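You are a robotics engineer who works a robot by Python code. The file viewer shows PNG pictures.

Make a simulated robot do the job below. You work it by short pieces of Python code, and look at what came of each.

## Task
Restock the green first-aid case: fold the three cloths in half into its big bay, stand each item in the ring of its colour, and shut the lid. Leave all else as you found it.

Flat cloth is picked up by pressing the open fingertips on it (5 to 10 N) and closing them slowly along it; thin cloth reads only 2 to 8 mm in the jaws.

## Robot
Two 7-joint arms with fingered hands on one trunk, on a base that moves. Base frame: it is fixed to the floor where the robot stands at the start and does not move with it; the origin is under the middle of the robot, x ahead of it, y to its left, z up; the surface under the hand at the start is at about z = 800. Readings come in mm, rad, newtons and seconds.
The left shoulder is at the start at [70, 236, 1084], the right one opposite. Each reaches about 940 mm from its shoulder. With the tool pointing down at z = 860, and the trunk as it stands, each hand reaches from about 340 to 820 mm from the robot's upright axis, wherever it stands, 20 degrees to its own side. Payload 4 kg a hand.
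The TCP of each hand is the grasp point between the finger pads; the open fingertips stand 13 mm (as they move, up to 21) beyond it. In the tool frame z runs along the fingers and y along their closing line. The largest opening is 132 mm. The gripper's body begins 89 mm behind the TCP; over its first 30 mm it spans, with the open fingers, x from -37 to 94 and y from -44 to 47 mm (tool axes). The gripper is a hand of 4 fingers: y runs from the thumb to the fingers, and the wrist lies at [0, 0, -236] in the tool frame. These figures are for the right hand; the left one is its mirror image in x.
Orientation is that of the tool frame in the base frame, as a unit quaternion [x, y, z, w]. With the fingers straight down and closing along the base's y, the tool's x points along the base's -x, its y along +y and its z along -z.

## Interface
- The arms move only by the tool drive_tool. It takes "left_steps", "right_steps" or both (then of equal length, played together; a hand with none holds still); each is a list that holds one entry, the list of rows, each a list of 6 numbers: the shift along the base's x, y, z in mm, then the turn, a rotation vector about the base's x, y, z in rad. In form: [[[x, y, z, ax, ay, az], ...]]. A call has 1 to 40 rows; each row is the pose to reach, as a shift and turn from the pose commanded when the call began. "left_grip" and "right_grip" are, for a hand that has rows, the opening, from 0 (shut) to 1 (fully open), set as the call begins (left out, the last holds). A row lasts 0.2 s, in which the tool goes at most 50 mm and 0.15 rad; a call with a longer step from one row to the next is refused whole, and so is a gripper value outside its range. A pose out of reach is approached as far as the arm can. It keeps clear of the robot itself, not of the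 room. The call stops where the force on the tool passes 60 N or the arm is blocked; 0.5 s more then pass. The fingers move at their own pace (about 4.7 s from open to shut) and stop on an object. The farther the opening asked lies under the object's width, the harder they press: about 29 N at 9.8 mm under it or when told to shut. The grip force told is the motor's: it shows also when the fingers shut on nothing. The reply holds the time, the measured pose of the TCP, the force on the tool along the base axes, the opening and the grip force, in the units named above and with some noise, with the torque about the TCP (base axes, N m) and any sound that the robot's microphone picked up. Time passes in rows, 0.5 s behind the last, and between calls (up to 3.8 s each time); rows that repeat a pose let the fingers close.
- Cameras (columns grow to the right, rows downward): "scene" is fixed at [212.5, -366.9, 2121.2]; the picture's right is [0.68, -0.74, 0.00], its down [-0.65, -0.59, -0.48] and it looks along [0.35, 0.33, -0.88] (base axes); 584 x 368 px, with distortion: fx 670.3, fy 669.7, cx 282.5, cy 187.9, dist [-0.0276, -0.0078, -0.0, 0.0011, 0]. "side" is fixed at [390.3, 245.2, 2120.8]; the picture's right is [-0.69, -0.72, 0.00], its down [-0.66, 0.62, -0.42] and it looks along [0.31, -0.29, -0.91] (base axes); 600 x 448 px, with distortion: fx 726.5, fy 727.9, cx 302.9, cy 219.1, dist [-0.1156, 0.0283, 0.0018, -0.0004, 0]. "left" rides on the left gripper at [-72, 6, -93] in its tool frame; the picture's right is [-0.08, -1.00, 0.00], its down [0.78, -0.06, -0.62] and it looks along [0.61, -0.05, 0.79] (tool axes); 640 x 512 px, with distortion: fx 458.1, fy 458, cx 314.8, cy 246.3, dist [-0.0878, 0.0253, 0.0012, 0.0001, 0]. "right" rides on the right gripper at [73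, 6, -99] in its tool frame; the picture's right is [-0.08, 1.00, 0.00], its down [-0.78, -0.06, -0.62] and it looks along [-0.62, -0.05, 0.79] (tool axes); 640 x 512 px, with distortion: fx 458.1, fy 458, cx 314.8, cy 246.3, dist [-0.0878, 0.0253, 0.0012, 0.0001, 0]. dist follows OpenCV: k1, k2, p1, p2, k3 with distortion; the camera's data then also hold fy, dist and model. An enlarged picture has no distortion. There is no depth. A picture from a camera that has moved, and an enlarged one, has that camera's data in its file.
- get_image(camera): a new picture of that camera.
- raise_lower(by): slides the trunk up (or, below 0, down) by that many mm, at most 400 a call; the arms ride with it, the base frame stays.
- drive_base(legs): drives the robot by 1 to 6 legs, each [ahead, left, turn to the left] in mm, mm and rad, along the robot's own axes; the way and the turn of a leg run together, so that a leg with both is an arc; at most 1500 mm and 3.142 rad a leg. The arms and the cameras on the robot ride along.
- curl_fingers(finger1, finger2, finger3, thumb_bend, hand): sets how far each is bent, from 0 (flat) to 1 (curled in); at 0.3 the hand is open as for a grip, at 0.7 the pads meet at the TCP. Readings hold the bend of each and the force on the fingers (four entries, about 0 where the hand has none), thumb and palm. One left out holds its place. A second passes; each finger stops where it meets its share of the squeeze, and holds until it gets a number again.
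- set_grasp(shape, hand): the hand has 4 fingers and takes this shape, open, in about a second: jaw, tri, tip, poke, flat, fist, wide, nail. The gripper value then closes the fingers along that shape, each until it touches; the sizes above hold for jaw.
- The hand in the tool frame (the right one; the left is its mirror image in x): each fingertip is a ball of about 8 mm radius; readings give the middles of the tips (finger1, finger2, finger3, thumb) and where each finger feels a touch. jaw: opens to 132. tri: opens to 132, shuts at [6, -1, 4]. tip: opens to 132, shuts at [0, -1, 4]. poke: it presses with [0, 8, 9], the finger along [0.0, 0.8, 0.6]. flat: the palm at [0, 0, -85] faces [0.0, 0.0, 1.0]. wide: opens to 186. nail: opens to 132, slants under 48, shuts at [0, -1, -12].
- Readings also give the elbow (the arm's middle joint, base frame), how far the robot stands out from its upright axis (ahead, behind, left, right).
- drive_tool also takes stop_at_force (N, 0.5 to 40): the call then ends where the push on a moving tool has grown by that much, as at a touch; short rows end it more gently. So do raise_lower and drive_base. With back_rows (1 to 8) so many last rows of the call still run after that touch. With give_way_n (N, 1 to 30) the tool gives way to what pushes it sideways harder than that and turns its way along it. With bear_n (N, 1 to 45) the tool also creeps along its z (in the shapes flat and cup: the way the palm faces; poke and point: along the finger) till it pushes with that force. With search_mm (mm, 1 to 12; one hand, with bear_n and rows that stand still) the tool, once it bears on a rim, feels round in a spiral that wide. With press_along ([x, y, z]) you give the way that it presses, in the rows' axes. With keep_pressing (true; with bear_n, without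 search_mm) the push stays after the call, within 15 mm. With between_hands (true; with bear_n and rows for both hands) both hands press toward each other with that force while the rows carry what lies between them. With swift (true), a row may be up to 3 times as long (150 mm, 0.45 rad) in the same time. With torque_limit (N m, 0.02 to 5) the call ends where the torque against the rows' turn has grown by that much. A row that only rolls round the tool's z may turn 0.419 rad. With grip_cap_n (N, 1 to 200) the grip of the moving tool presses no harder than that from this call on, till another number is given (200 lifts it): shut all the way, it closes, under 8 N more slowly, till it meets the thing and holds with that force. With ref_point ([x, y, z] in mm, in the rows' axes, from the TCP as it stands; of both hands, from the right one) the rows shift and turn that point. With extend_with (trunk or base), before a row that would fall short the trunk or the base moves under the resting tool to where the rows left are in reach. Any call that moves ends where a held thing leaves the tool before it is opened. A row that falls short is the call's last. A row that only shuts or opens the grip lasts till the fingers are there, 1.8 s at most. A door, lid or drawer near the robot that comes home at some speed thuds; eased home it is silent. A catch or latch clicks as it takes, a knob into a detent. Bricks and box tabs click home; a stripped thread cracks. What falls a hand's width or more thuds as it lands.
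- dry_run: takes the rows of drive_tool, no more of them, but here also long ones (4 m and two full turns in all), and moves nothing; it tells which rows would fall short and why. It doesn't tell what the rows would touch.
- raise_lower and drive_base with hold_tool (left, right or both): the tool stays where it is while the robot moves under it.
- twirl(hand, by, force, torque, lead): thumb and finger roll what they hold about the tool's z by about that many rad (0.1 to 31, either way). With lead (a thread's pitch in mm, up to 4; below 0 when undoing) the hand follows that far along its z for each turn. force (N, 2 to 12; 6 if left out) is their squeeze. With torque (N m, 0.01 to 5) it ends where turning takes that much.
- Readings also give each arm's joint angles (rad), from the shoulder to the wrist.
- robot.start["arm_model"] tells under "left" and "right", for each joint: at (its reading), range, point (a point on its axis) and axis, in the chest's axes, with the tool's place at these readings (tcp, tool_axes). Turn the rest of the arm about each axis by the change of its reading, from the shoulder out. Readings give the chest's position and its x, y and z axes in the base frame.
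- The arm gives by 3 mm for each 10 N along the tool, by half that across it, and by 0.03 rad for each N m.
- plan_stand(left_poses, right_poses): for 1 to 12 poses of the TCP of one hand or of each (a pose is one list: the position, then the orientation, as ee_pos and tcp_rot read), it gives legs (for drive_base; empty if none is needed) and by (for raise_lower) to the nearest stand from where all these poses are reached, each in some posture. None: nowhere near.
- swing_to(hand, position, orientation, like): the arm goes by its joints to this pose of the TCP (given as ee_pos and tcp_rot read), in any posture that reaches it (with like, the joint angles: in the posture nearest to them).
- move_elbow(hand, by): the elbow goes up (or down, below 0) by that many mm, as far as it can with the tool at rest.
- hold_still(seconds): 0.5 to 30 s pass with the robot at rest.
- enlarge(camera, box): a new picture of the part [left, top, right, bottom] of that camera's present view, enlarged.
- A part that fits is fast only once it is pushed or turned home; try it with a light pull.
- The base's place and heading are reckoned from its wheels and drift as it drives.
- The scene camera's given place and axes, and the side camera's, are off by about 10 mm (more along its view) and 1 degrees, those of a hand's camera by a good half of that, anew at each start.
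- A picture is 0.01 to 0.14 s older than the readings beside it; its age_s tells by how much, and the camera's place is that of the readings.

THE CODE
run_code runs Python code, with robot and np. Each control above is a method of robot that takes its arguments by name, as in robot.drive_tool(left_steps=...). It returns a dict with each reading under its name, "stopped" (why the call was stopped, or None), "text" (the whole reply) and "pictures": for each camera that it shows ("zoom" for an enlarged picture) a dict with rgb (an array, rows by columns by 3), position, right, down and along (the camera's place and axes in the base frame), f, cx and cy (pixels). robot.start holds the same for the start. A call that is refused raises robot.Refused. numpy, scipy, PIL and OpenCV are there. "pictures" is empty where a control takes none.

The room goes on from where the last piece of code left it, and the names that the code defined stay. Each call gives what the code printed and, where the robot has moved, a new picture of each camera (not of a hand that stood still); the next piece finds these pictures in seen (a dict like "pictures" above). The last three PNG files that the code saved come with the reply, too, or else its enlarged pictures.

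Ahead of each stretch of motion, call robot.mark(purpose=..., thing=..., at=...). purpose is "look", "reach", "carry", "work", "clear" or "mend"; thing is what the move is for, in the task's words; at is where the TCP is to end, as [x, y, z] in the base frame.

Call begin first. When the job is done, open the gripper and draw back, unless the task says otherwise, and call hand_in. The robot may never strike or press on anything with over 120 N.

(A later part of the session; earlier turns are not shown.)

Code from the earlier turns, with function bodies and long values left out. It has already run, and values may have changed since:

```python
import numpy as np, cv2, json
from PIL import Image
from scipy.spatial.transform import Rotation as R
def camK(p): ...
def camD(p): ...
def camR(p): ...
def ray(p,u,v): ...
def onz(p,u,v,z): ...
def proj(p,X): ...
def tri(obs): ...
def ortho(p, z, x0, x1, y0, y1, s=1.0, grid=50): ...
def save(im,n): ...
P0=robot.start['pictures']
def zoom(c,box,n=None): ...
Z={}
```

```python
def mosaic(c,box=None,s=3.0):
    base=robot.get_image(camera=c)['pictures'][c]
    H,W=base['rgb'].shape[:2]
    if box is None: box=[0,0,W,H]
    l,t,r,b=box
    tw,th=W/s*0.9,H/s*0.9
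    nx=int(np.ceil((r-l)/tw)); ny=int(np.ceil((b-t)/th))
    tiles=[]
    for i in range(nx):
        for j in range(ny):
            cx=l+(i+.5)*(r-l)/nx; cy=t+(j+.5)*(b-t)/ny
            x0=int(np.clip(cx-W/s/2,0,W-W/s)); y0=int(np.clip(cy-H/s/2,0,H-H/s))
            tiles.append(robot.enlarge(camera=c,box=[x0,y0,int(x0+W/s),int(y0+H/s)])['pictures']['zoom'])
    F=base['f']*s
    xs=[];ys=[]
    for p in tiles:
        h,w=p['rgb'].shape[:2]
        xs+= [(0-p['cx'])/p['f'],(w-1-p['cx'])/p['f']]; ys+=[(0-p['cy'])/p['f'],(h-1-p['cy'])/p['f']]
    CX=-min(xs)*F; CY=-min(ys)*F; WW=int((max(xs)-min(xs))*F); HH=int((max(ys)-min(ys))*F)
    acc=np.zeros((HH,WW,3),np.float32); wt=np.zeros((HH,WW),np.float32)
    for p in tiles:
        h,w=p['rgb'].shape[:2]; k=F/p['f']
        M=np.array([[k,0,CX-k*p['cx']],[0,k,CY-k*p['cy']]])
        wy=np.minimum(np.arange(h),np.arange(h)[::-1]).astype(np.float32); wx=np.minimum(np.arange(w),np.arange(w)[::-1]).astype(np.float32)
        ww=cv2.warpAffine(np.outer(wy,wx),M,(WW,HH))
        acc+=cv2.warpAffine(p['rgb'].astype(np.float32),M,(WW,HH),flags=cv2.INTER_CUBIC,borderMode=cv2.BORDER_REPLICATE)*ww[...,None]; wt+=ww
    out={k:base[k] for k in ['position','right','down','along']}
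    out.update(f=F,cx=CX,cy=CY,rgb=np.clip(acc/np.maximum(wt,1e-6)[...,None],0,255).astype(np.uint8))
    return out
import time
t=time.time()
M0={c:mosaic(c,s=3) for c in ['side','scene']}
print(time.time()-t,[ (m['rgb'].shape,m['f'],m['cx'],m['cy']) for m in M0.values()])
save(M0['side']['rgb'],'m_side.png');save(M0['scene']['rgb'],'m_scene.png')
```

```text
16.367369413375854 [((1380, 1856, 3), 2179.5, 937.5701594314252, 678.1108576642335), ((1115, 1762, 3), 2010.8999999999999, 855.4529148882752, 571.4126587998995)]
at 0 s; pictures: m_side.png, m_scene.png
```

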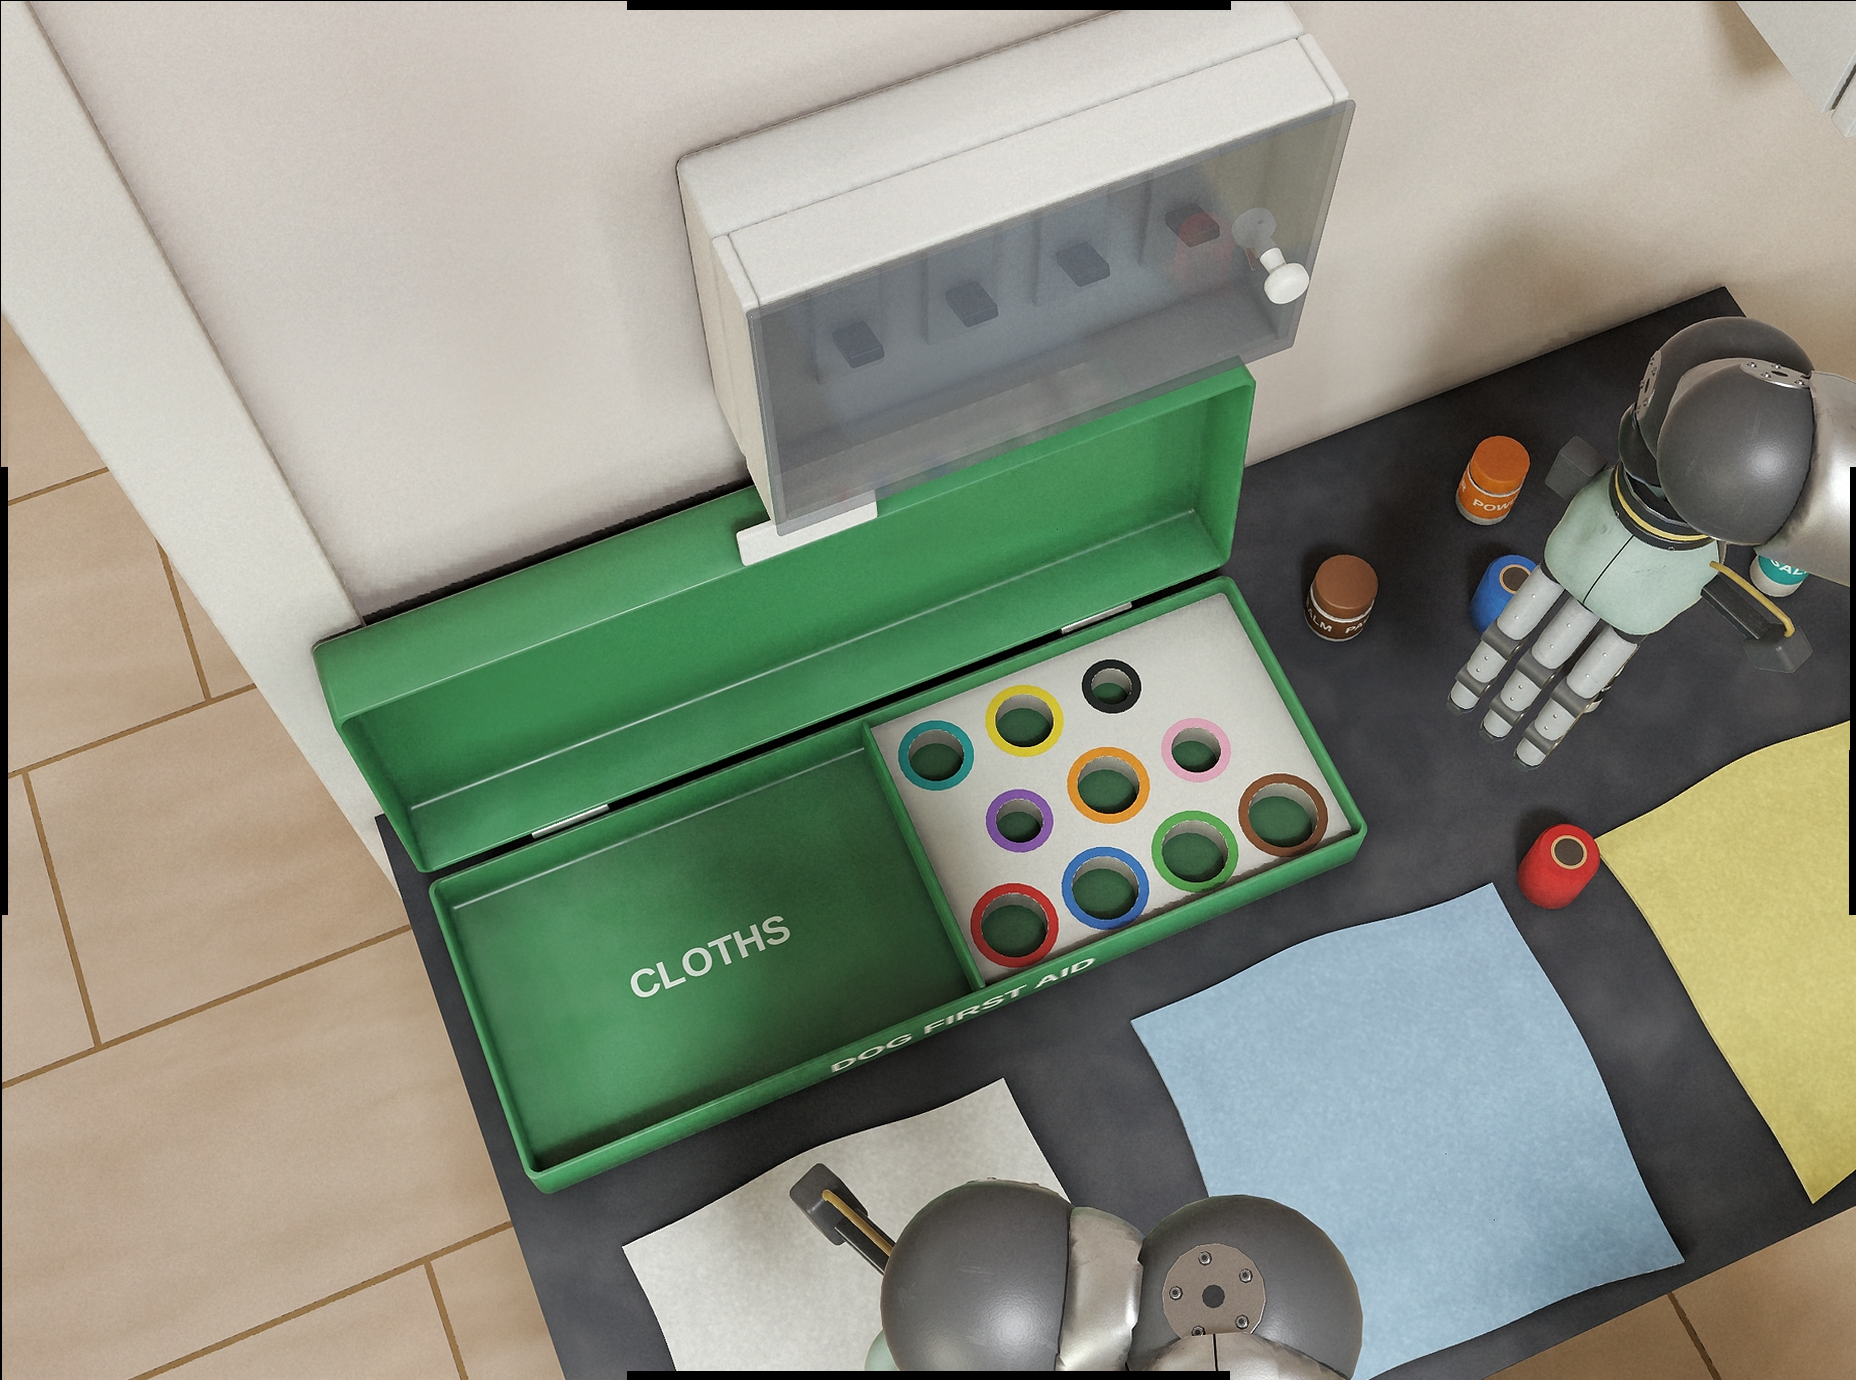

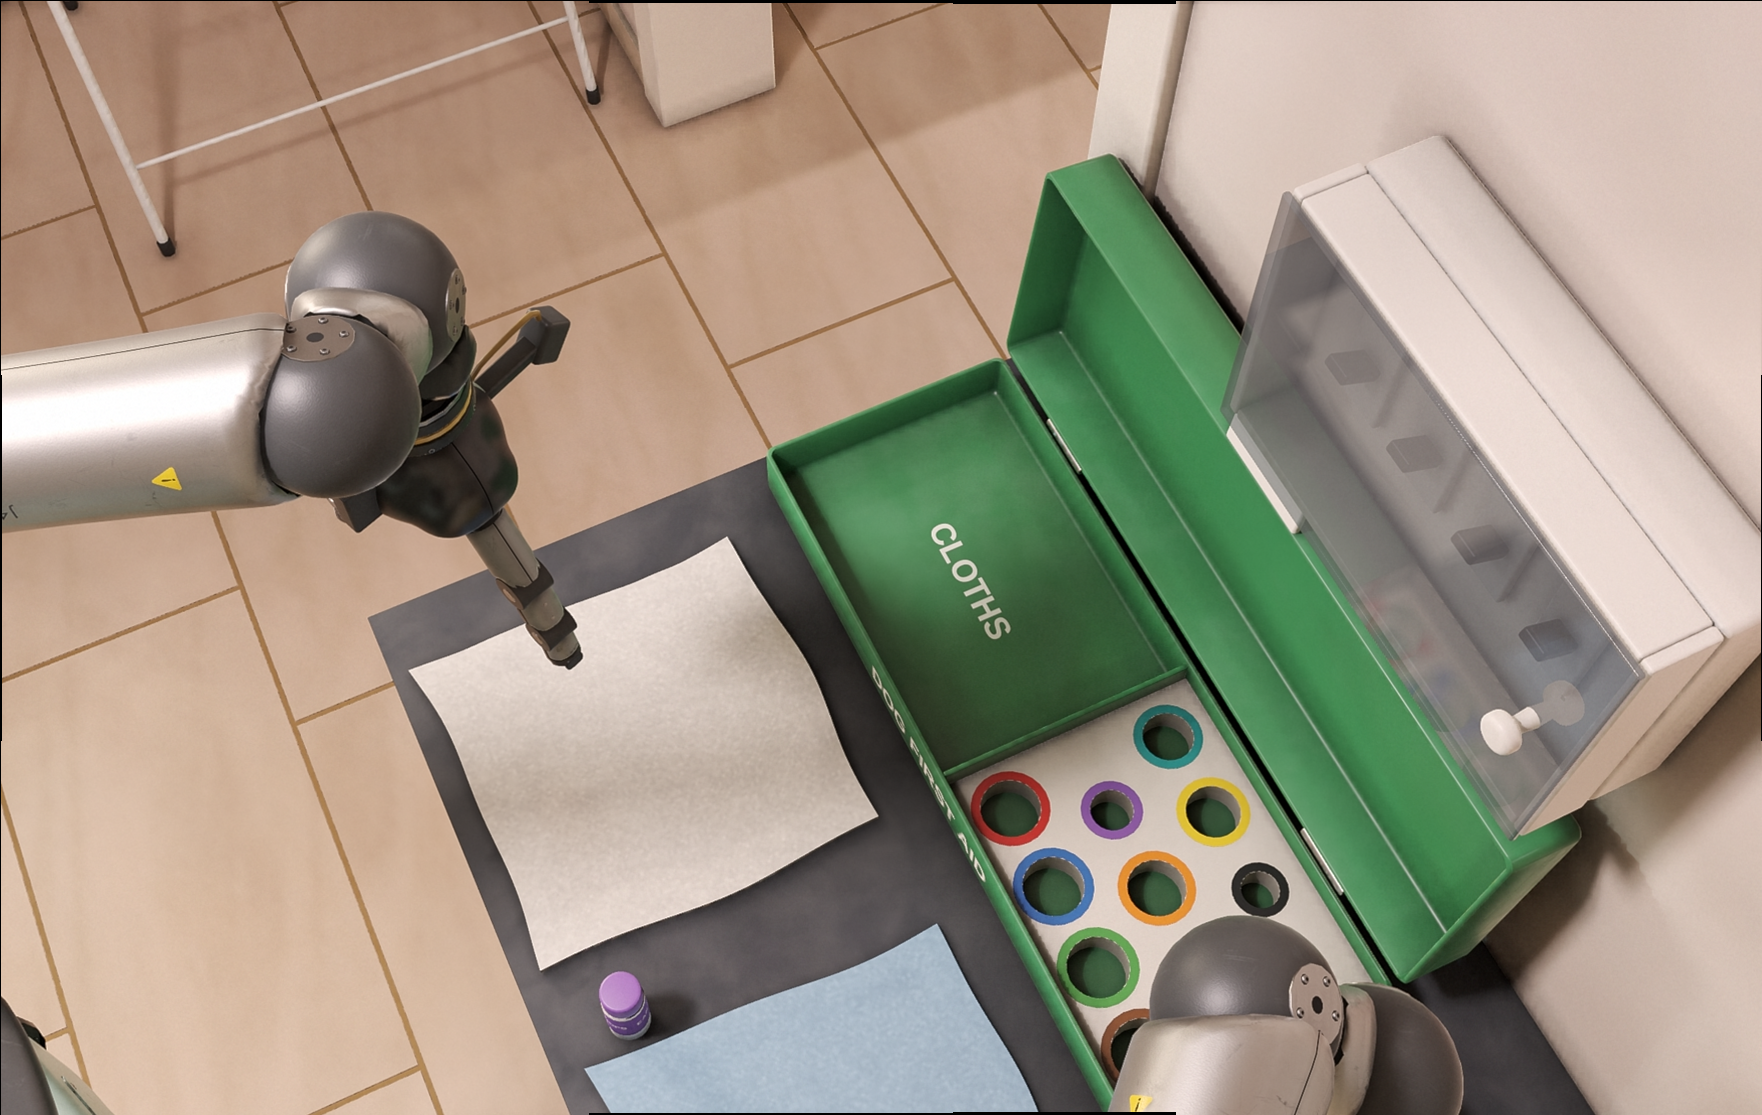

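```python
for c in ['left','right']: M0[c]=mosaic(c,s=2)
save(M0['left']['rgb'],'m_left.png');save(M0['right']['rgb'],'m_right.png')
print([(M0[c]['f'],M0[c]['cx'],M0[c]['cy']) for c in ['left','right']])
```

```text
[(916.2, 669.0608141018208, 525.0481644981413), (916.2, 669.0608141018208, 525.0481644981413)]
at 0 s; pictures: m_left.png, m_right.png
```

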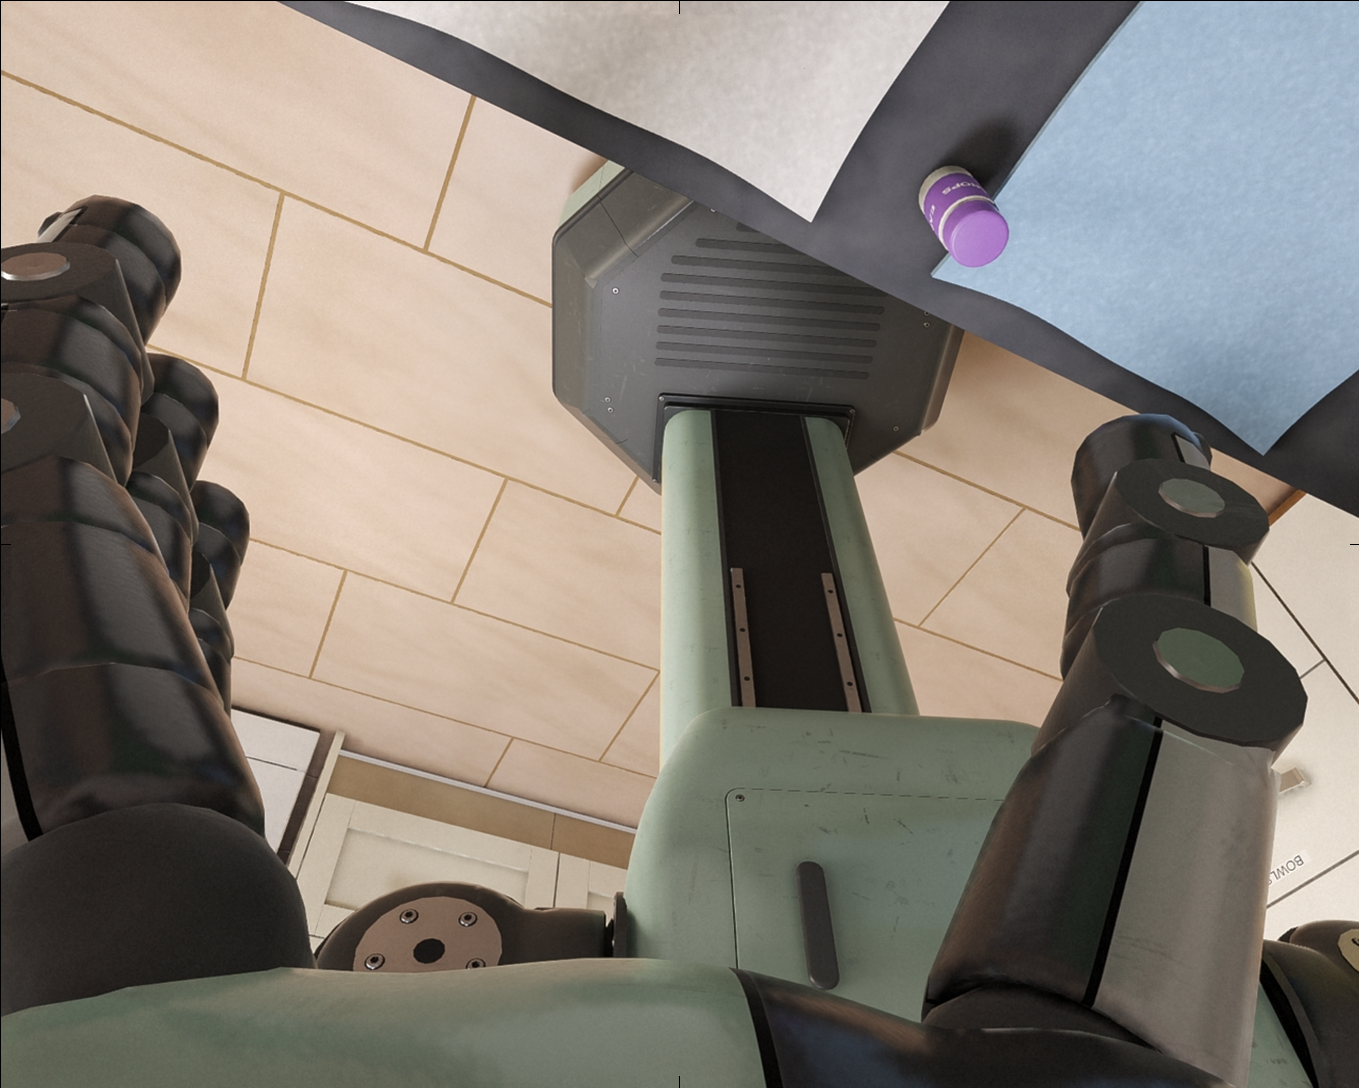

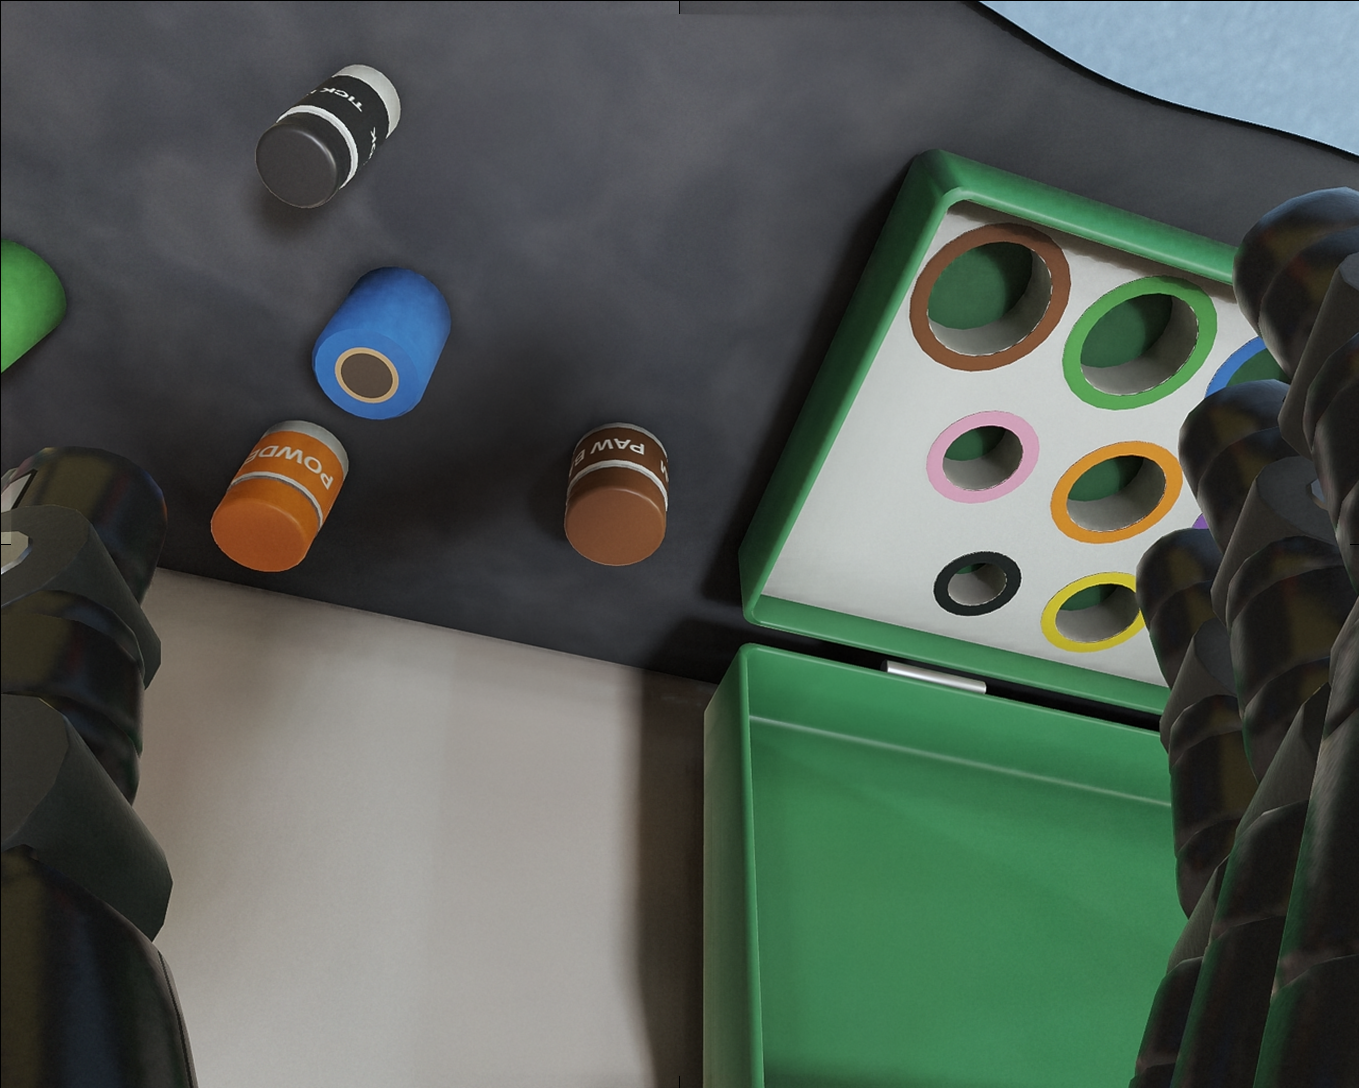

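```python
pts={
'teal':{'side':(936,755),'scene':(1168,736)},
'yellow':{'side':(1024,720),'scene':(1213,812),'right':(1093,612)},
'black':{'side':(1111,686),'scene':(1260,889),'right':(978,583)},
'purple':{'side':(1020,820),'scene':(1112,810)},
'orange':{'side':(1108,785),'scene':(1157,888),'right':(1117,492)},
'pink':{'side':(1196,750),'right':(983,457)},
'red':{'side':(1014,925),'scene':(1010,808)},
'blue':{'side':(1105,888),'scene':(1053,886)},
'green':{'side':(1194,851),'scene':(1098,967),'right':(1140,343)},
'brown':{'side':(1283,814),'right':(990,297)},
'wFL':{'side':(622,1247),'scene':(727,537)},
'wFR':{'side':(1004,1079),'scene':(878,816)},
'wNR':{'scene':(540,970),'left':(812,221)},
'bFL':{'side':(1131,1021),'scene':(937,924)},
'bNL':{'scene':(585,1069),'left':(932,274)},
'bNR':{'side':(1684,1262),'left':(1264,454)},
'caseFL':{'side':(529,1175),'scene':(771,454)},
'caseBL':{'side':(433,884),'scene':(1002,363)},
'caseFR':{'side':(1364,829),'right':(955,190)},
'caseBR':{'side':(1228,579),'right':(750,620)},
'divF':{'side':(976,989),'scene':(946,774)},
'divB':{'side':(866,725),'scene':(1183,668)},
'lidTL':{'side':(340,722),'scene':(1047,177)},
'lidTR':{'side':(1253,380),'scene':(1509,868)},
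'lidTLb':{'side':(313,648),'scene':(1112,155)},
'lidBL':{'side':(424,870),'scene':(1010,350)},
'lidBR':{'side':(1229,562),'scene':(1402,979),'right':(745,647)},
'hL':{'side':(745,565),'scene':(1228,432)},
'hR':{'side':(877,515),'scene':(1297,532)},
'cabTL':{'side':(748,311),'scene':(1285,192)},
'cabTR':{'side':(1355,101),'scene':(1643,674)},
'cabBL':{'side':(778,535),'scene':(1222,415)},
'cabBR':{'side':(1293,347),'scene':(1512,838)},
'cabTLw':{'side':(678,160),'scene':(1440,136)},
'knob':{'side':(1286,284),'scene':(1500,732)},
'hingeL0':{'side':(533,835),'scene':(1048,421)},
'hingeR1':{'side':(1131,605),'scene':(1341,892),'right':(888,667)},
'brownTop':{'side':(1346,581),'right':(615,527)},
'orangeTop':{'side':(1501,459),'right':(259,535)},
'purpleTop':{'scene':(620,991),'left':(979,238)},
'floor1':{'side':(160,545),'scene':(953,281)},
}
TH=np.radians(-21.2)
def toT(X):
    X=np.array(X,float); c,s=np.cos(TH),np.sin(TH); return np.stack([c*X[...,0]+s*X[...,1],-s*X[...,0]+c*X[...,1],X[...,2]],-1)
def toB(X):
    X=np.array(X,float); c,s=np.cos(TH),np.sin(TH); return np.stack([c*X[...,0]-s*X[...,1],s*X[...,0]+c*X[...,1],X[...,2]],-1)
np.set_printoptions(precision=1,suppress=True,linewidth=150)
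for k,o in pts.items():
    X,e=tri([(M0[c],*uv) for c,uv in o.items()]); print(k,X,toT(X),np.round(e,1))
```

```text
teal [ 792.4 -136.7  818.1] [788.2 159.1 818.1] [0.8 0.8]
yellow [ 764.5 -192.5  832.3] [782.3  97.  832.3] [3.2 5.4 3.2]
black [ 741.8 -249.6  832.7] [781.9  35.6 832.7] [3.6 5.8 4.1]
purple [ 721.3 -143.4  821.1] [724.3 127.1 821.1] [1.3 1.3]
orange [ 694.  -198.2  834.4] [718.7  66.2 834.4] [3.6 5.3 4. ]
pink [ 673.3 -253.7  834.6] [719.5   6.9 834.6] [2.6 2.6]
red [673.5 -90.8 823.6] [660.7 158.8 823.6] [0.9 0.9]
blue [ 650.8 -149.2  823.4] [660.7  96.2 823.4] [1.7 1.7]
green [ 624.6 -204.6  835.1] [656.3  35.1 835.1] [4.1 4.5 3.7]
brown [ 603.4 -260.9  836. ] [656.9 -25.  836. ] [3.8 3.8]
wFL [698.4 212.4 806.5] [574.3 450.5 806.5] [3. 3.]
wFR [612.2 -22.3 804.5] [578.8 200.6 804.5] [0.1 0.1]
wNR [375.   74.  801.1] [322.8 204.6 801.1] [2.4 2.4]
bFL [ 582.7 -104.8  803.3] [581.2 113.  803.3] [1.3 1.3]
bNL [349.4   5.3 793.5] [323.8 131.2 793.5] [2.7 2.7]
bNR [ 247.1 -238.4  780.6] [ 316.6 -133.   780.6] [9.1 9.1]
caseFL [761.8 225.8 834.6] [628.6 486.  834.6] [3.1 3.1]
caseBL [947.4 154.2 826.7] [827.5 486.3 826.7] [2.7 2.7]
caseFR [ 558.1 -282.8  854.3] [622.6 -61.9 854.3] [4.4 4.4]
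caseBR [ 740.8 -351.8  850.6] [817.9 -60.1 850.6] [1.5 1.5]
divF [659.1 -43.3 831.8] [630.2 197.9 831.8] [0.2 0.2]
divB [ 834.6 -114.3  832.6] [819.5 195.2 832.6] [0.5 0.5]
lidTL [ 966.8  147.7 1036. ] [ 848.   487.3 1036. ] [2.8 2.8]
lidTR [ 765.9 -370.3 1036.6] [ 847.9  -68.3 1036.6] [4.6 4.6]
lidTLb [1017.9  130.5 1028.1] [ 901.9  489.8 1028.1] [3. 3.]
lidBL [954.3 153.2 837.5] [834.3 487.9 837.5] [3. 3.]
lidBR [ 743.7 -357.4  861.6] [822.6 -64.3 861.6] [3.1 5.3 3.6]
hL [ 882.1  -73.6 1043.4] [ 849.   250.4 1043.4] [1.2 1.2]
hR [ 854.7 -149.3 1041.2] [ 850.8  169.8 1041.2] [0.3 0.3]
cabTL [ 853.2  -79.4 1311.7] [ 824.1  234.5 1311.7] [0.5 0.5]
cabTR [ 743.4 -362.2 1310.8] [ 824.1  -68.9 1310.8] [3. 3.]
cabBL [ 854.4  -79.9 1103. ] [ 825.5  234.5 1103. ] [0.7 0.7]
cabBR [ 741.9 -361.3 1109.8] [ 822.3  -68.6 1109.8] [2.4 2.4]
cabTLw [ 943.2 -114.6 1304.9] [ 920.8  234.3 1304.9] [0.1 0.1]
knob [ 734.1 -326.4 1209.3] [ 802.5  -38.8 1209.3] [3.2 3.2]
hingeL0 [924.6  89.3 837.8] [829.7 417.6 837.8] [2.2 2.2]
hingeR1 [ 767.8 -292.4  855.5] [821.6   5.1 855.5] [3.3 6.1 3.7]
brownTop [ 686.3 -407.1  847.9] [ 787.1 -131.4  847.9] [2.7 2.7]
orangeTop [ 678.5 -556.1  844.9] [ 833.7 -273.1  844.9] [0.9 0.9]
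purpleTop [392.6   8.4 854.7] [362.9 149.8 854.7] [3.5 3.5]
floor1 [ 953.4  152.4 1091.1] [ 833.8  486.8 1091.1] [109.8 109.8]
at 0 s; pictures: none, as the robot has not moved
```

```python
from scipy.optimize import least_squares
from scipy.ndimage import map_coordinates, gaussian_filter
def sample(p,X):
    uv=proj(p,X.reshape(-1,3)); im=p['rgb'].astype(np.float32)
    out=np.stack([map_coordinates(im[...,k],[uv[:,1],uv[:,0]],order=1,cval=np.nan) for k in range(3)],-1)
    return out.reshape(X.shape[:-1]+(3,))
def fit_circle_edge(p,c,r,z,w=3.0,n=90,iters=3,arc=None):
    c=np.array(c[:2],float)
    for it in range(iters):
        th=np.linspace(0,2*np.pi,n,endpoint=False) if arc is None else np.linspace(arc[0],arc[1],n)
        rr=np.arange(r-w,r+w,0.1)
        X=np.stack([c[0]+np.outer(np.cos(th),rr),c[1]+np.outer(np.sin(th),rr),np.full((n,len(rr)),z)],-1)
        S=sample(p,X); S=gaussian_filter(S,(0,3,0)); G=np.linalg.norm(np.gradient(S,axis=1),axis=2); G=np.nan_to_num(G)
        k=G.argmax(1); ok=(k>2)&(k<len(rr)-3)&(G.max(1)>0.3*np.median(G.max(1)))
        Q=X[np.arange(n),k][ok][:,:2]
        s=least_squares(lambda a:np.hypot(Q[:,0]-a[0],Q[:,1]-a[1])-a[2],[c[0],c[1],r],loss='cauchy',f_scale=0.25)
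        c=s.x[:2]; r=s.x[2]; w=max(w*0.7,1.5)
    return np.array([c[0],c[1],z]),r,float((np.abs(s.fun)<0.5).sum()/n)
RN=['teal','yellow','black','purple','orange','pink','red','blue','green','brown']
R0={'teal':23,'yellow':24,'black':18.5,'purple':21,'orange':25.5,'pink':21.5,'red':27,'blue':27,'green':26.5,'brown':27.5}
for k in RN:
    for c,uv in list(pts[k].items()):
        X=onz(M0[c],*uv,830)
        C,r,q=fit_circle_edge(M0[c],X,R0[k],830)
        C2,r2,q2=fit_circle_edge(M0[c],C,r-6,830,w=2)
        pts[k][c]=tuple(proj(M0[c],C)[0]); print(k,c,toT(C),round(r,2),round(q,2),'inner',round(r2,2),round(q2,2))
for nm,uv in {'baseL1':(553,240),'baseL2':(553,385),'baseR2':(935,425),'baseR1':(963,332),'baseFL':(625,168)}.items():
    print(nm,[onz(M0['left'],*uv,z) for z in (100,200,250)])
for nm,uv in {'cabR':(1285,505),'cabR2':(1268,520),'back':(500,795),'back2':(235,708),'fl':(1080,520)}.items(): print(nm,toT(onz(M0['left'],*uv,0)))
```

```text
teal side [784.5 161.2 830. ] 24.49 1.0 inner 18.02 0.97
teal scene [782.9 155.1 830. ] 24.49 1.0 inner 17.97 0.89
yellow side [785.2  99.  830. ] 25.47 1.0 inner 18.83 0.9
yellow scene [782.   92.7 830. ] 25.45 1.0 inner 18.79 1.0
yellow right [782.1 101.6 830. ] 23.08 0.5 inner 19.41 0.82
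black side [786.1  36.7 830. ] 19.42 1.0 inner 13.14 0.86
black scene [781.1  30.4 830. ] 19.33 0.98 inner 13.13 0.88
black right [783.5  41.3 830. ] 19.91 1.0 inner 13.36 0.76
purple side [722.6 129.4 830. ] 21.48 1.0 inner 14.7 0.92
purple scene [720.1 124.7 830. ] 21.46 1.0 inner 14.67 0.97
orange side [723.4  67.2 830. ] 26.46 1.0 inner 19.83 0.87
orange scene [719.2  62.3 830. ] 26.44 1.0 inner 19.75 0.97
orange right [720.   73.2 830. ] 27.24 0.94 inner 20.36 0.9
pink side [724.2   5.  830. ] 22.53 1.0 inner 15.84 0.96
pink right [719.7   9.4 830. ] 23.13 1.0 inner 16.23 0.92
red side [660.  159.8 830. ] 27.44 0.89 inner 20.91 0.84
red scene [658.2 156.7 830. ] 27.44 0.89 inner 20.62 0.96
blue side [660.8  97.6 830. ] 27.42 0.87 inner 20.99 0.78
blue scene [657.4  94.3 830. ] 27.42 0.86 inner 20.94 0.84
green side [661.6  35.4 830. ] 27.44 0.87 inner 20.94 0.97
green scene [656.5  31.9 830. ] 27.43 0.86 inner 20.81 0.84
green right [656.5  41.3 830. ] 28.18 0.83 inner 21.33 0.88
brown side [662.4 -26.9 830. ] 28.49 0.83 inner 22.03 0.89
brown right [656.3 -22.3 830. ] 29.01 0.86 inner 22.29 0.91
baseL1 [array([ 78.7, 276. , 100. ]), array([118. , 265.7, 200. ]), array([137.6, 260.5, 250. ])]
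baseL2 [array([-133.9,  277.4,  100. ]), array([-76.2, 267. , 200. ]), array([-47.3, 261.8, 250. ])]
baseR2 [array([-160.7, -283.7,  100. ]), array([-100.6, -245.4,  200. ]), array([ -70.5, -226.2,  250. ])]
baseR1 [array([ -10.5, -284.4,  100. ]), array([  36.6, -246.1,  200. ]), array([  60.1, -226.9,  250. ])]
baseFL [array([175.5, 187.4, 100. ]), array([206.4, 184.8, 200. ]), array([221.8, 183.5, 250. ])]
cabR [   33.8 -1015.3     0. ]
cabR2 [   -2.4 -1014.8     0. ]
back [-1326.6   -69.1     0. ]
back2 [-1276.6   523.1     0. ]
fl [-141.7 -720.8    0. ]
at 0 s; pictures: none, as the robot has not moved
```

```python
AM=robot.start['arm_model']
def fk(h,q,allp=False):
    m=AM[h]; Rm=np.eye(3); t=np.zeros(3); P=[];A=[]
    for i in range(7):
        a=np.array(m['axis'][i],float); a/=np.linalg.norm(a); p=np.array(m['point'][i],float)
        P.append(Rm@p+t); A.append(Rm@a)
        Ri=R.from_rotvec(a*(q[i]-m['at'][i])).as_matrix()
        t=Rm@(p-Ri@p)+t; Rm=Rm@Ri
    tcp=Rm@np.array(m['tcp'])+t; Rt=Rm@np.array(m['tool_axes']).T
    return (tcp,Rt,np.array(P),np.array(A)) if allp else (tcp,Rt)
RT=R.from_rotvec([0,0,TH])
def toolT(yaw=0,tilt=0,tdir=0,):
    # table-frame orientation: yaw 0 => tool y=+v, x=-u ; tilt: fingers lean toward direction tdir (deg from +u)
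    R0_=R.from_quat([0,1,0,0]); Ry=R.from_euler('z',yaw,degrees=True)
    ax=np.array([np.sin(np.radians(tdir)),-np.cos(np.radians(tdir)),0])
    return R.from_rotvec(ax*np.radians(tilt))*Ry*R0_
print(toolT(90,30).as_matrix().round(2))
def pose_rel(Xt,Rt,stand):
    # pose in the robot's frame for a stand (u,v,heading deg in table frame)
    Rs=R.from_euler('z',stand[2],degrees=True)
    return Rs.inv().apply(np.array(Xt,float)-[stand[0],stand[1],0]), Rs.inv()*Rt
S=robot.start
def rows_for(h,poses,cur=None):
    cur=cur or S
    p0=np.array(cur[h+'_ee_pos']); R0_=R.from_quat(cur[h+'_tcp_rot'])
    return [[list(map(float,np.r_[p-p0,(Rr*R0_.inv()).as_rotvec()])) for p,Rr in poses]]
def test(stand,seq):
    L=[pose_rel([u,v+92,z],toolT(90,t),stand) for u,v,z,t in seq]; Rr=[pose_rel([u,v-92,z],toolT(90,t),stand) for u,v,z,t in seq]
    r=robot.dry_run(left_steps=rows_for('left',L),right_steps=rows_for('right',Rr)); return r
seq=[(450,330,950,0),(450,330,818,0),(450,330,1000,10),(790,340,1000,30),(795,340,920,30),(680,340,825,25)]
for st in [(0,335,0),(0,170,0),(0,170,15),(0,0,21.2)]:
    r=test(st,seq); print(st,r['text'],'\n')
print(r.keys())
```

```text
[[-0.  -0.9  0.5]
 [-1.   0.   0. ]
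 [-0.  -0.5 -0.9]]
(0, 335, 0) right hand would fall short: row 1, 2, 3, 4, 5, 6 (row 1: joint 2, 5 at its end (1 is at the shoulder); short by 56.0 mm and 0.279 rad; another posture of the arm reaches the last pose; with extend_with the robot looks for a place from which the rows are in reach)
left fingertips at the last pose, as now bent (base frame): [[614.0, 121.0, 790.0], [614.0, 98.0, 790.0], [614.0, 75.0, 790.0], [749.0, 98.0, 854.0]]
right fingertips at the last pose, as now bent (base frame): [[614.0, -109.0, 790.0], [614.0, -86.0, 790.0], [614.0, -63.0, 790.0], [748.0, -86.0, 854.0]] 

(0, 170, 0) right hand would fall short: row 1, 2, 3, 4, 5, 6 (row 1: joint 2, 5 at its end (1 is at the shoulder); short by 270.0 mm and 0.925 rad; another posture of the arm reaches the last pose; with extend_with the robot looks for a place from which the rows are in reach)
left fingertips at the last pose, as now bent (base frame): [[614.0, 286.0, 790.0], [614.0, 263.0, 790.0], [614.0, 240.0, 790.0], [749.0, 263.0, 854.0]]
right fingertips at the last pose, as now bent (base frame): [[614.0, 56.0, 790.0], [614.0, 79.0, 790.0], [614.0, 102.0, 790.0], [748.0, 79.0, 854.0]] 

(0, 170, 15) right hand would fall short: row 1, 2, 3, 4, 5, 6 (row 1: joint 2, 5 at its end (1 is at the shoulder); short by 124.0 mm and 0.471 rad; another posture of the arm reaches the last pose; with extend_with the robot looks for a place from which the rows are in reach)
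left fingertips at the last pose, as now bent (base frame): [[667.0, 117.0, 790.0], [661.0, 95.0, 790.0], [655.0, 73.0, 790.0], [791.0, 60.0, 854.0]]
right fingertips at the last pose, as now bent (base frame): [[607.0, -105.0, 790.0], [613.0, -83.0, 790.0], [619.0, -61.0, 790.0], [743.0, -118.0, 854.0]] 

(0, 0, 21.2) left hand would fall short: row 4, 5 (row 4: joint 3 at its end (1 is at the shoulder); short by 56.0 mm and 0.052 rad; another posture of the arm reaches the last pose; with extend_with the robot looks for a place from which the rows are in reach)
right hand would fall short: row 1, 2, 3, 4, 5, 6 (row 1: joint 2, 5 at its end (1 is at the shoulder); short by 295.0 mm and 0.803 rad; another posture of the arm reaches the last pose; with extend_with the robot looks for a place from which the rows are in reach)
left fingertips at the last pose, as now bent (base frame): [[737.0, 203.0, 790.0], [728.0, 181.0, 790.0], [720.0, 160.0, 790.0], [855.0, 132.0, 854.0]]
right fingertips at the last pose, as now bent (base frame): [[654.0, -12.0, 790.0], [662.0, 10.0, 790.0], [670.0, 31.0, 790.0], [787.0, -39.0, 854.0]] 

dict_keys(['stopped', 'text', 'left hand would fall short', 'right hand would fall short', 'left fingertips at the last pose, as now bent (base frame)', 'right fingertips at the last pose, as now bent (base frame)', 'pictures'])
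at 0 s; pictures: scene, side
```

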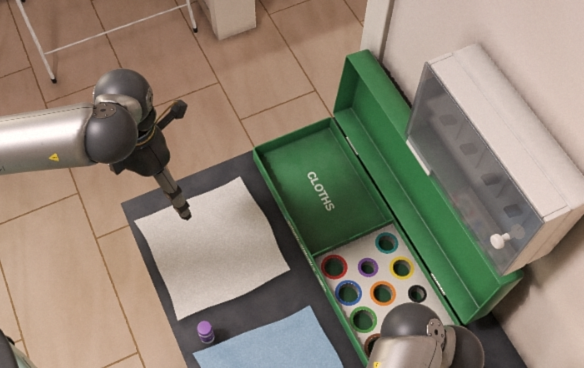

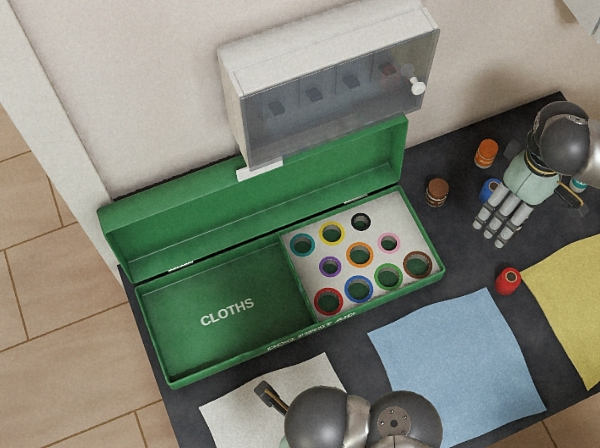

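```python
LIM=np.array(AM['left']['range'])
def rot(a,t):
    K=np.array([[0,-a[2],a[1]],[a[2],0,-a[0]],[-a[1],a[0],0]]); return np.eye(3)+np.sin(t)*K+(1-np.cos(t))*K@K
AX={h:np.array([np.array(a)/np.linalg.norm(a) for a in AM[h]['axis']]) for h in AM}
PT={h:np.array(AM[h]['point'],float) for h in AM}
def fk(h,q,allp=False):
    m=AM[h]; Rm=np.eye(3); t=np.zeros(3); P=[];A=[]
    for i in range(7):
        a=AX[h][i]; p=PT[h][i]
        P.append(Rm@p+t); A.append(Rm@a)
        Ri=rot(a,q[i]-m['at'][i]); t=Rm@(p-Ri@p)+t; Rm=Rm@Ri
    tcp=Rm@np.array(m['tcp'])+t; Rt=Rm@np.array(m['tool_axes']).T
    return (tcp,Rt,np.array(P),np.array(A)) if allp else (tcp,Rt)
def ik(h,p,Rm,q0,iters=60,center=0.0):
    q=np.array(q0,float)
    for it in range(iters):
        t,Rt,P,A=fk(h,q,True)
        e=np.r_[(p-t)/300,R.from_matrix(Rm@Rt.T).as_rotvec()]
        if np.linalg.norm(e)<1e-4 and (center==0 or it>25): break
        J=np.vstack([np.cross(A,t-P).T/300,A.T])
        Ji=J.T@np.linalg.inv(J@J.T+1e-4*np.eye(6))
        dq=Ji@e
        if center and it<25:
            g=np.exp(-(q-LIM[:,0])/0.2)-np.exp(-(LIM[:,1]-q)/0.2)
            dq+=center*(np.eye(7)-Ji@J)@g
        n=np.abs(dq).max(); dq*=min(1,0.3/max(n,1e-9))
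        q=np.clip(q+dq,LIM[:,0],LIM[:,1])
    return q,np.linalg.norm(e)
def margin(q): return float(np.minimum(q-LIM[:,0],LIM[:,1]-q).min())
rng=np.random.default_rng(0)
def all_ik(h,p,Rr,chz,n=30):
    out=[]
    for i in range(n):
        q,e=ik(h,np.array(p)-[3,0,chz],Rr.as_matrix(),rng.uniform(LIM[:,0],LIM[:,1]),center=0.5,iters=70)
        if e<2e-3 and not any(np.abs(q-o).max()<0.35 for o in out): out.append(q)
    return sorted(out,key=lambda q:-margin(q))
np.set_printoptions(precision=2,suppress=True,linewidth=170)
for chz in (1083,1200,1300,1400):
    for tgt in ([450,-92,818],0),([450,70,818],0),([795,-92,920],30):
        sol=all_ik('right',tgt[0],toolT(90,tgt[1]),chz,20)
        print(chz,tgt)
        for q in sol[:4]: print('   ',q,round(margin(q),2),'elbow',(fk('right',q,True)[2][3]+[3,0,chz]).round())
```

```text
1083 ([450, -92, 818], 0)
    [ 2.13  0.38 -2.11  2.05 -1.06  0.33  0.03] 0.41 elbow [ 359. -340. 1248.]
1083 ([450, 70, 818], 0)
    [ 2.23 -0.12 -2.19  1.76 -0.77  0.53  0.31] 0.28 elbow [ 350. -168. 1280.]
1083 ([795, -92, 920], 30)
    [ 1.95  0.11 -2.05  0.94 -1.08  0.16 -0.66] 0.39 elbow [ 399. -246. 1199.]
    [ 1.14 -0.18 -0.38  0.99  0.96 -1.67  2.6 ] 0.22 elbow [ 391. -162.  969.]
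    [ 1.23 -0.28 -0.25  0.81  1.32 -1.53  2.2 ] 0.12 elbow [ 393. -132. 1004.]
    [ 1.05 -0.13 -0.25  1.16  0.15 -1.7  -3.  ] 0.0 elbow [ 383. -182.  939.]
1200 ([450, -92, 818], 0)
    [ 1.82  0.37 -2.12  1.95 -1.06  0.05 -0.04] 0.4 elbow [ 397. -335. 1267.]
1200 ([450, 70, 818], 0)
    [ 1.74 -0.06 -2.01  1.61 -1.12  0.16  0.1 ] 0.35 elbow [ 412. -187. 1248.]
1200 ([795, -92, 920], 30)
    [ 1.72  0.15 -1.97  0.95 -1.   -0.05 -0.71] 0.47 elbow [ 415. -258. 1241.]
    [ 1.03  0.01 -0.33  0.97 -0.95 -1.36 -1.92] 0.42 elbow [ 383. -230. 1048.]
    [ 0.91 -0.06 -0.24  1.1  -0.45 -1.48 -2.45] 0.34 elbow [ 362. -207. 1012.]
    [ 1.32  0.16 -0.96  0.83 -1.23 -0.81 -1.29] 0.23 elbow [ 411. -263. 1133.]
1300 ([450, -92, 818], 0)
    [ 1.55  0.35 -2.11  1.78 -1.03 -0.12 -0.17] 0.43 elbow [ 405. -328. 1279.]
    [ 0.05 -0.1  -0.25  1.85 -0.24 -1.94 -2.65] 0.07 elbow [ 119. -191.  958.]
    [ 1.14  0.45 -1.53  1.7  -1.47 -0.4  -0.35] 0.0 elbow [ 367. -358. 1166.]
1300 ([450, 70, 818], 0)
    [ 1.47 -0.07 -2.02  1.43 -1.12 -0.03 -0.06] 0.33 elbow [ 411. -181. 1255.]
    [ 0.26 -0.17 -0.72  1.56  0.18 -1.87 -2.58] 0.14 elbow [ 182. -157.  980.]
1300 ([795, -92, 920], 30)
    [ 1.54  0.11 -2.    0.84 -0.86 -0.11 -0.76] 0.51 elbow [ 418. -245. 1279.]
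    [ 1.16  0.15 -0.99  0.79 -0.96 -0.81 -1.49] 0.5 elbow [ 396. -262. 1179.]
    [ 1.31  0.16 -1.35  0.78 -0.99 -0.54 -1.21] 0.48 elbow [ 407. -261. 1218.]
    [ 0.83 -0.01 -0.38  0.98 -0.36 -1.26 -2.43] 0.4 elbow [ 347. -221. 1090.]
1400 ([450, -92, 818], 0)
    [ 1.19  0.36 -1.92  1.5  -1.06 -0.32 -0.45] 0.4 elbow [ 378. -329. 1268.]
    [ 0.16  0.01 -0.63  1.5   1.08 -1.68  2.68] 0.32 elbow [ 150. -219. 1062.]
1400 ([450, 70, 818], 0)
    [ 1.12 -0.08 -1.84  1.11 -1.16 -0.3  -0.39] 0.3 elbow [ 376. -178. 1244.]
    [ 0.23 -0.18 -0.63  1.31 -0.13 -1.6  -2.36] 0.23 elbow [ 171. -156. 1076.]
    [ 1.32 -0.18 -2.22  1.19 -0.93 -0.01 -0.13] 0.22 elbow [ 393. -149. 1301.]
    [ 0.46 -0.16 -0.61  1.06 -1.28 -1.43 -1.24] 0.18 elbow [ 245. -160. 1108.]
1400 ([795, -92, 920], 30)
    [ 1.07  0.06 -1.06  0.55 -0.66 -0.67 -1.71] 0.46 elbow [ 383. -229. 1247.]
    [ 1.23  0.02 -1.59  0.48 -0.76 -0.33 -1.25] 0.43 elbow [ 397. -212. 1284.]
    [ 0.85 -0.   -0.54  0.7  -0.3  -0.97 -2.38] 0.4 elbow [ 349. -218. 1193.]
    [ 0.84 -0.33  0.14  0.62  0.54 -0.83  2.69] 0.07 elbow [ 336. -127. 1203.]
at 0 s; pictures: none, as the robot has not moved
```

```python
def corr(p,d):
    q=dict(p); Rc=camR(p).T
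    U,_,Vt=np.linalg.svd(Rc); Rc=U@Vt
    Rn=Rc@R.from_rotvec(d[3:6]).as_matrix()
    q['position']=np.array(p['position'])+Rc@d[:3]; q['right'],q['down'],q['along']=Rn[:,0],Rn[:,1],Rn[:,2]
    return q
pts.pop('floor1',None); pts['yellow'].pop('right',None)
pts['wNL']={'scene':(409,670)}; pts['tabNL']={'scene':(368,618)}; pts['tabFR']={'side':(1725,287)}; pts['tabFL']={'side':(375,817)}
pts['bFR']={'side':(1493,883)}; pts['yFL']={'side':(1598,843)}; pts['yNL']={'side':(1814,1203)}
GRID={'teal':(2,0),'yellow':(2,-1),'black':(2,-2),'purple':(1,-.5),'orange':(1,-1.5),'pink':(1,-2.5),'red':(0,0),'blue':(0,-1),'green':(0,-2),'brown':(0,-3)}
names=list(pts); cams=['side','scene','left','right']
X0=[]
for k in names:
    o=pts[k]
    X0.append(tri([(M0[c],*uv) for c,uv in o.items()])[0] if len(o)>1 else onz(M0[list(o)[0]],*list(o.values())[0],801))
X0=np.array(X0)
def res(x):
    D=x[:24].reshape(4,6); g=x[24:32]; X=x[32:].reshape(-1,3); r=[]
    C={c:corr(M0[c],D[i]) for i,c in enumerate(cams)}
    for i,c in enumerate(cams):
        r+=list(D[i]/(np.array([7,7,12,.012,.012,.012]) if i<2 else np.array([4,4,4,.008,.008,.008])))
    for j,k in enumerate(names):
        for c,uv in pts[k].items():
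            r+=list((proj(C[c],X[j])[0]-uv)/(0.4 if k in RN else 2.0))
        if k in RN:
            a,b=GRID[k]; r+=list((X[j]-(np.array([g[0],g[1],g[2]])+R.from_rotvec([0,0,g[3]]).apply([a*g[4],b*g[5],0])))/0.1)
        if k[0] in 'wby' and k[1] in 'FN': r.append((X[j,2]-g[6]-3)/1.5)
        if k.startswith('tab'): r.append((X[j,2]-g[6])/0.5)
        if k.startswith('case') or k.startswith('div'): r.append((X[j,2]-g[7])/1.5)
    r.append((g[6]-800)/2)
    return np.array(r)
x0=np.r_[np.zeros(24),[673,-90,830,TH,62,62,800,840],X0.ravel()]
s=least_squares(res,x0,loss='soft_l1',x_scale='jac')
DC={c:s.x[i*6:i*6+6].copy() for i,c in enumerate(cams)}
for c in cams: print(c,DC[c][:3],np.degrees(DC[c][3:]))
g=s.x[24:32]; print(g,np.degrees(g[3]),s.cost)
XA=dict(zip(names,s.x[32:].reshape(-1,3)))
TH=g[3]; RT=R.from_rotvec([0,0,TH])
for k in names: print(k,toT(XA[k]).round(1))
def orthoT(p,z,u0,u1,v0,v1,s=1.0,grid=50):
    q=dict(p)
    for k in ['position','right','down','along']: q[k]=toT(p[k])
    return ortho(q,z,u0,u1,v0,v1,s,grid)
def C_(p,c): return corr(p,DC[c])
save(orthoT(C_(M0['scene'],'scene'),802,290,640,-150,530,2.2),'o1.png')
save(orthoT(C_(M0['side'],'side'),802,290,940,-550,530,1.5),'o2.png')
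save(orthoT(C_(M0['left'],'left'),802,290,640,-150,530,2.2),'o3.png')
```

```text
side [-0.32  2.29 -1.7 ] [-0.15  0.16  0.74]
scene [0.93 0.85 2.16] [-0.01 -0.35 -0.58]
left [ 0.42  2.27 -7.44] [-0.42  0.41  0.29]
right [ 0.07 -4.26  5.22] [ 0.27 -0.22 -0.18]
[667.68 -86.69 826.73  -0.37  62.33  62.34 800.2  842.43] -21.278456718528624 17.98715996552535
teal [778.3 161.5 826.7]
yellow [778.3  99.2 826.7]
black [778.3  36.8 826.7]
purple [716.  130.4 826.7]
orange [715.9  68.  826.7]
pink [716.    5.7 826.7]
red [653.6 161.5 826.7]
blue [653.6  99.2 826.7]
green [653.6  36.9 826.7]
brown [653.6 -25.5 826.7]
wFL [568.4 454.1 803.5]
wFR [572.6 203.7 803.2]
wNR [320.  200.6 804.1]
bFL [574.9 116.  803.1]
bNL [322.2 127.6 802.7]
bNR [ 313.2 -122.3  802.8]
caseFL [620.3 486.9 841.9]
caseBL [814.7 484.5 842.1]
caseFR [618.2 -62.  842.8]
caseBR [812.7 -61.5 844.1]
divF [621.4 200.2 841.4]
divB [808.8 197.1 842.6]
lidTL [ 834.8  484.8 1049.1]
lidTR [ 835.8  -64.3 1047.3]
lidTLb [ 886.7  486.3 1043.5]
lidBL [822.1 486.4 850.9]
lidBR [817.  -63.1 858.6]
hL [ 836.4  250.8 1055. ]
hR [ 838.4  171.1 1052.6]
cabTL [ 812.1  234.5 1320.2]
cabTR [ 812.   -65.6 1319.3]
cabBL [ 813.8  235.1 1113.1]
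cabBR [ 810.8  -64.9 1119.7]
cabTLw [ 905.3  233.7 1316.4]
knob [ 791.4  -35.7 1217.6]
hingeL0 [817.9 417.1 850.4]
hingeR1 [817.1   6.2 850.8]
brownTop [ 778.2 -132.   846.9]
orangeTop [ 816.4 -267.4  855.1]
purpleTop [360.8 146.6 862.2]
wNL [315.4 453.2 803.2]
tabNL [302.3 508.3 800.2]
tabFR [ 903.1 -516.5  800.2]
tabFL [891.4 509.4 800.2]
bFR [ 565.9 -134.9  803.2]
yFL [ 563.3 -210.4  803.2]
yNL [ 312.6 -212.3  803.2]
at 0 s; pictures: o1.png, o2.png, o3.png
```

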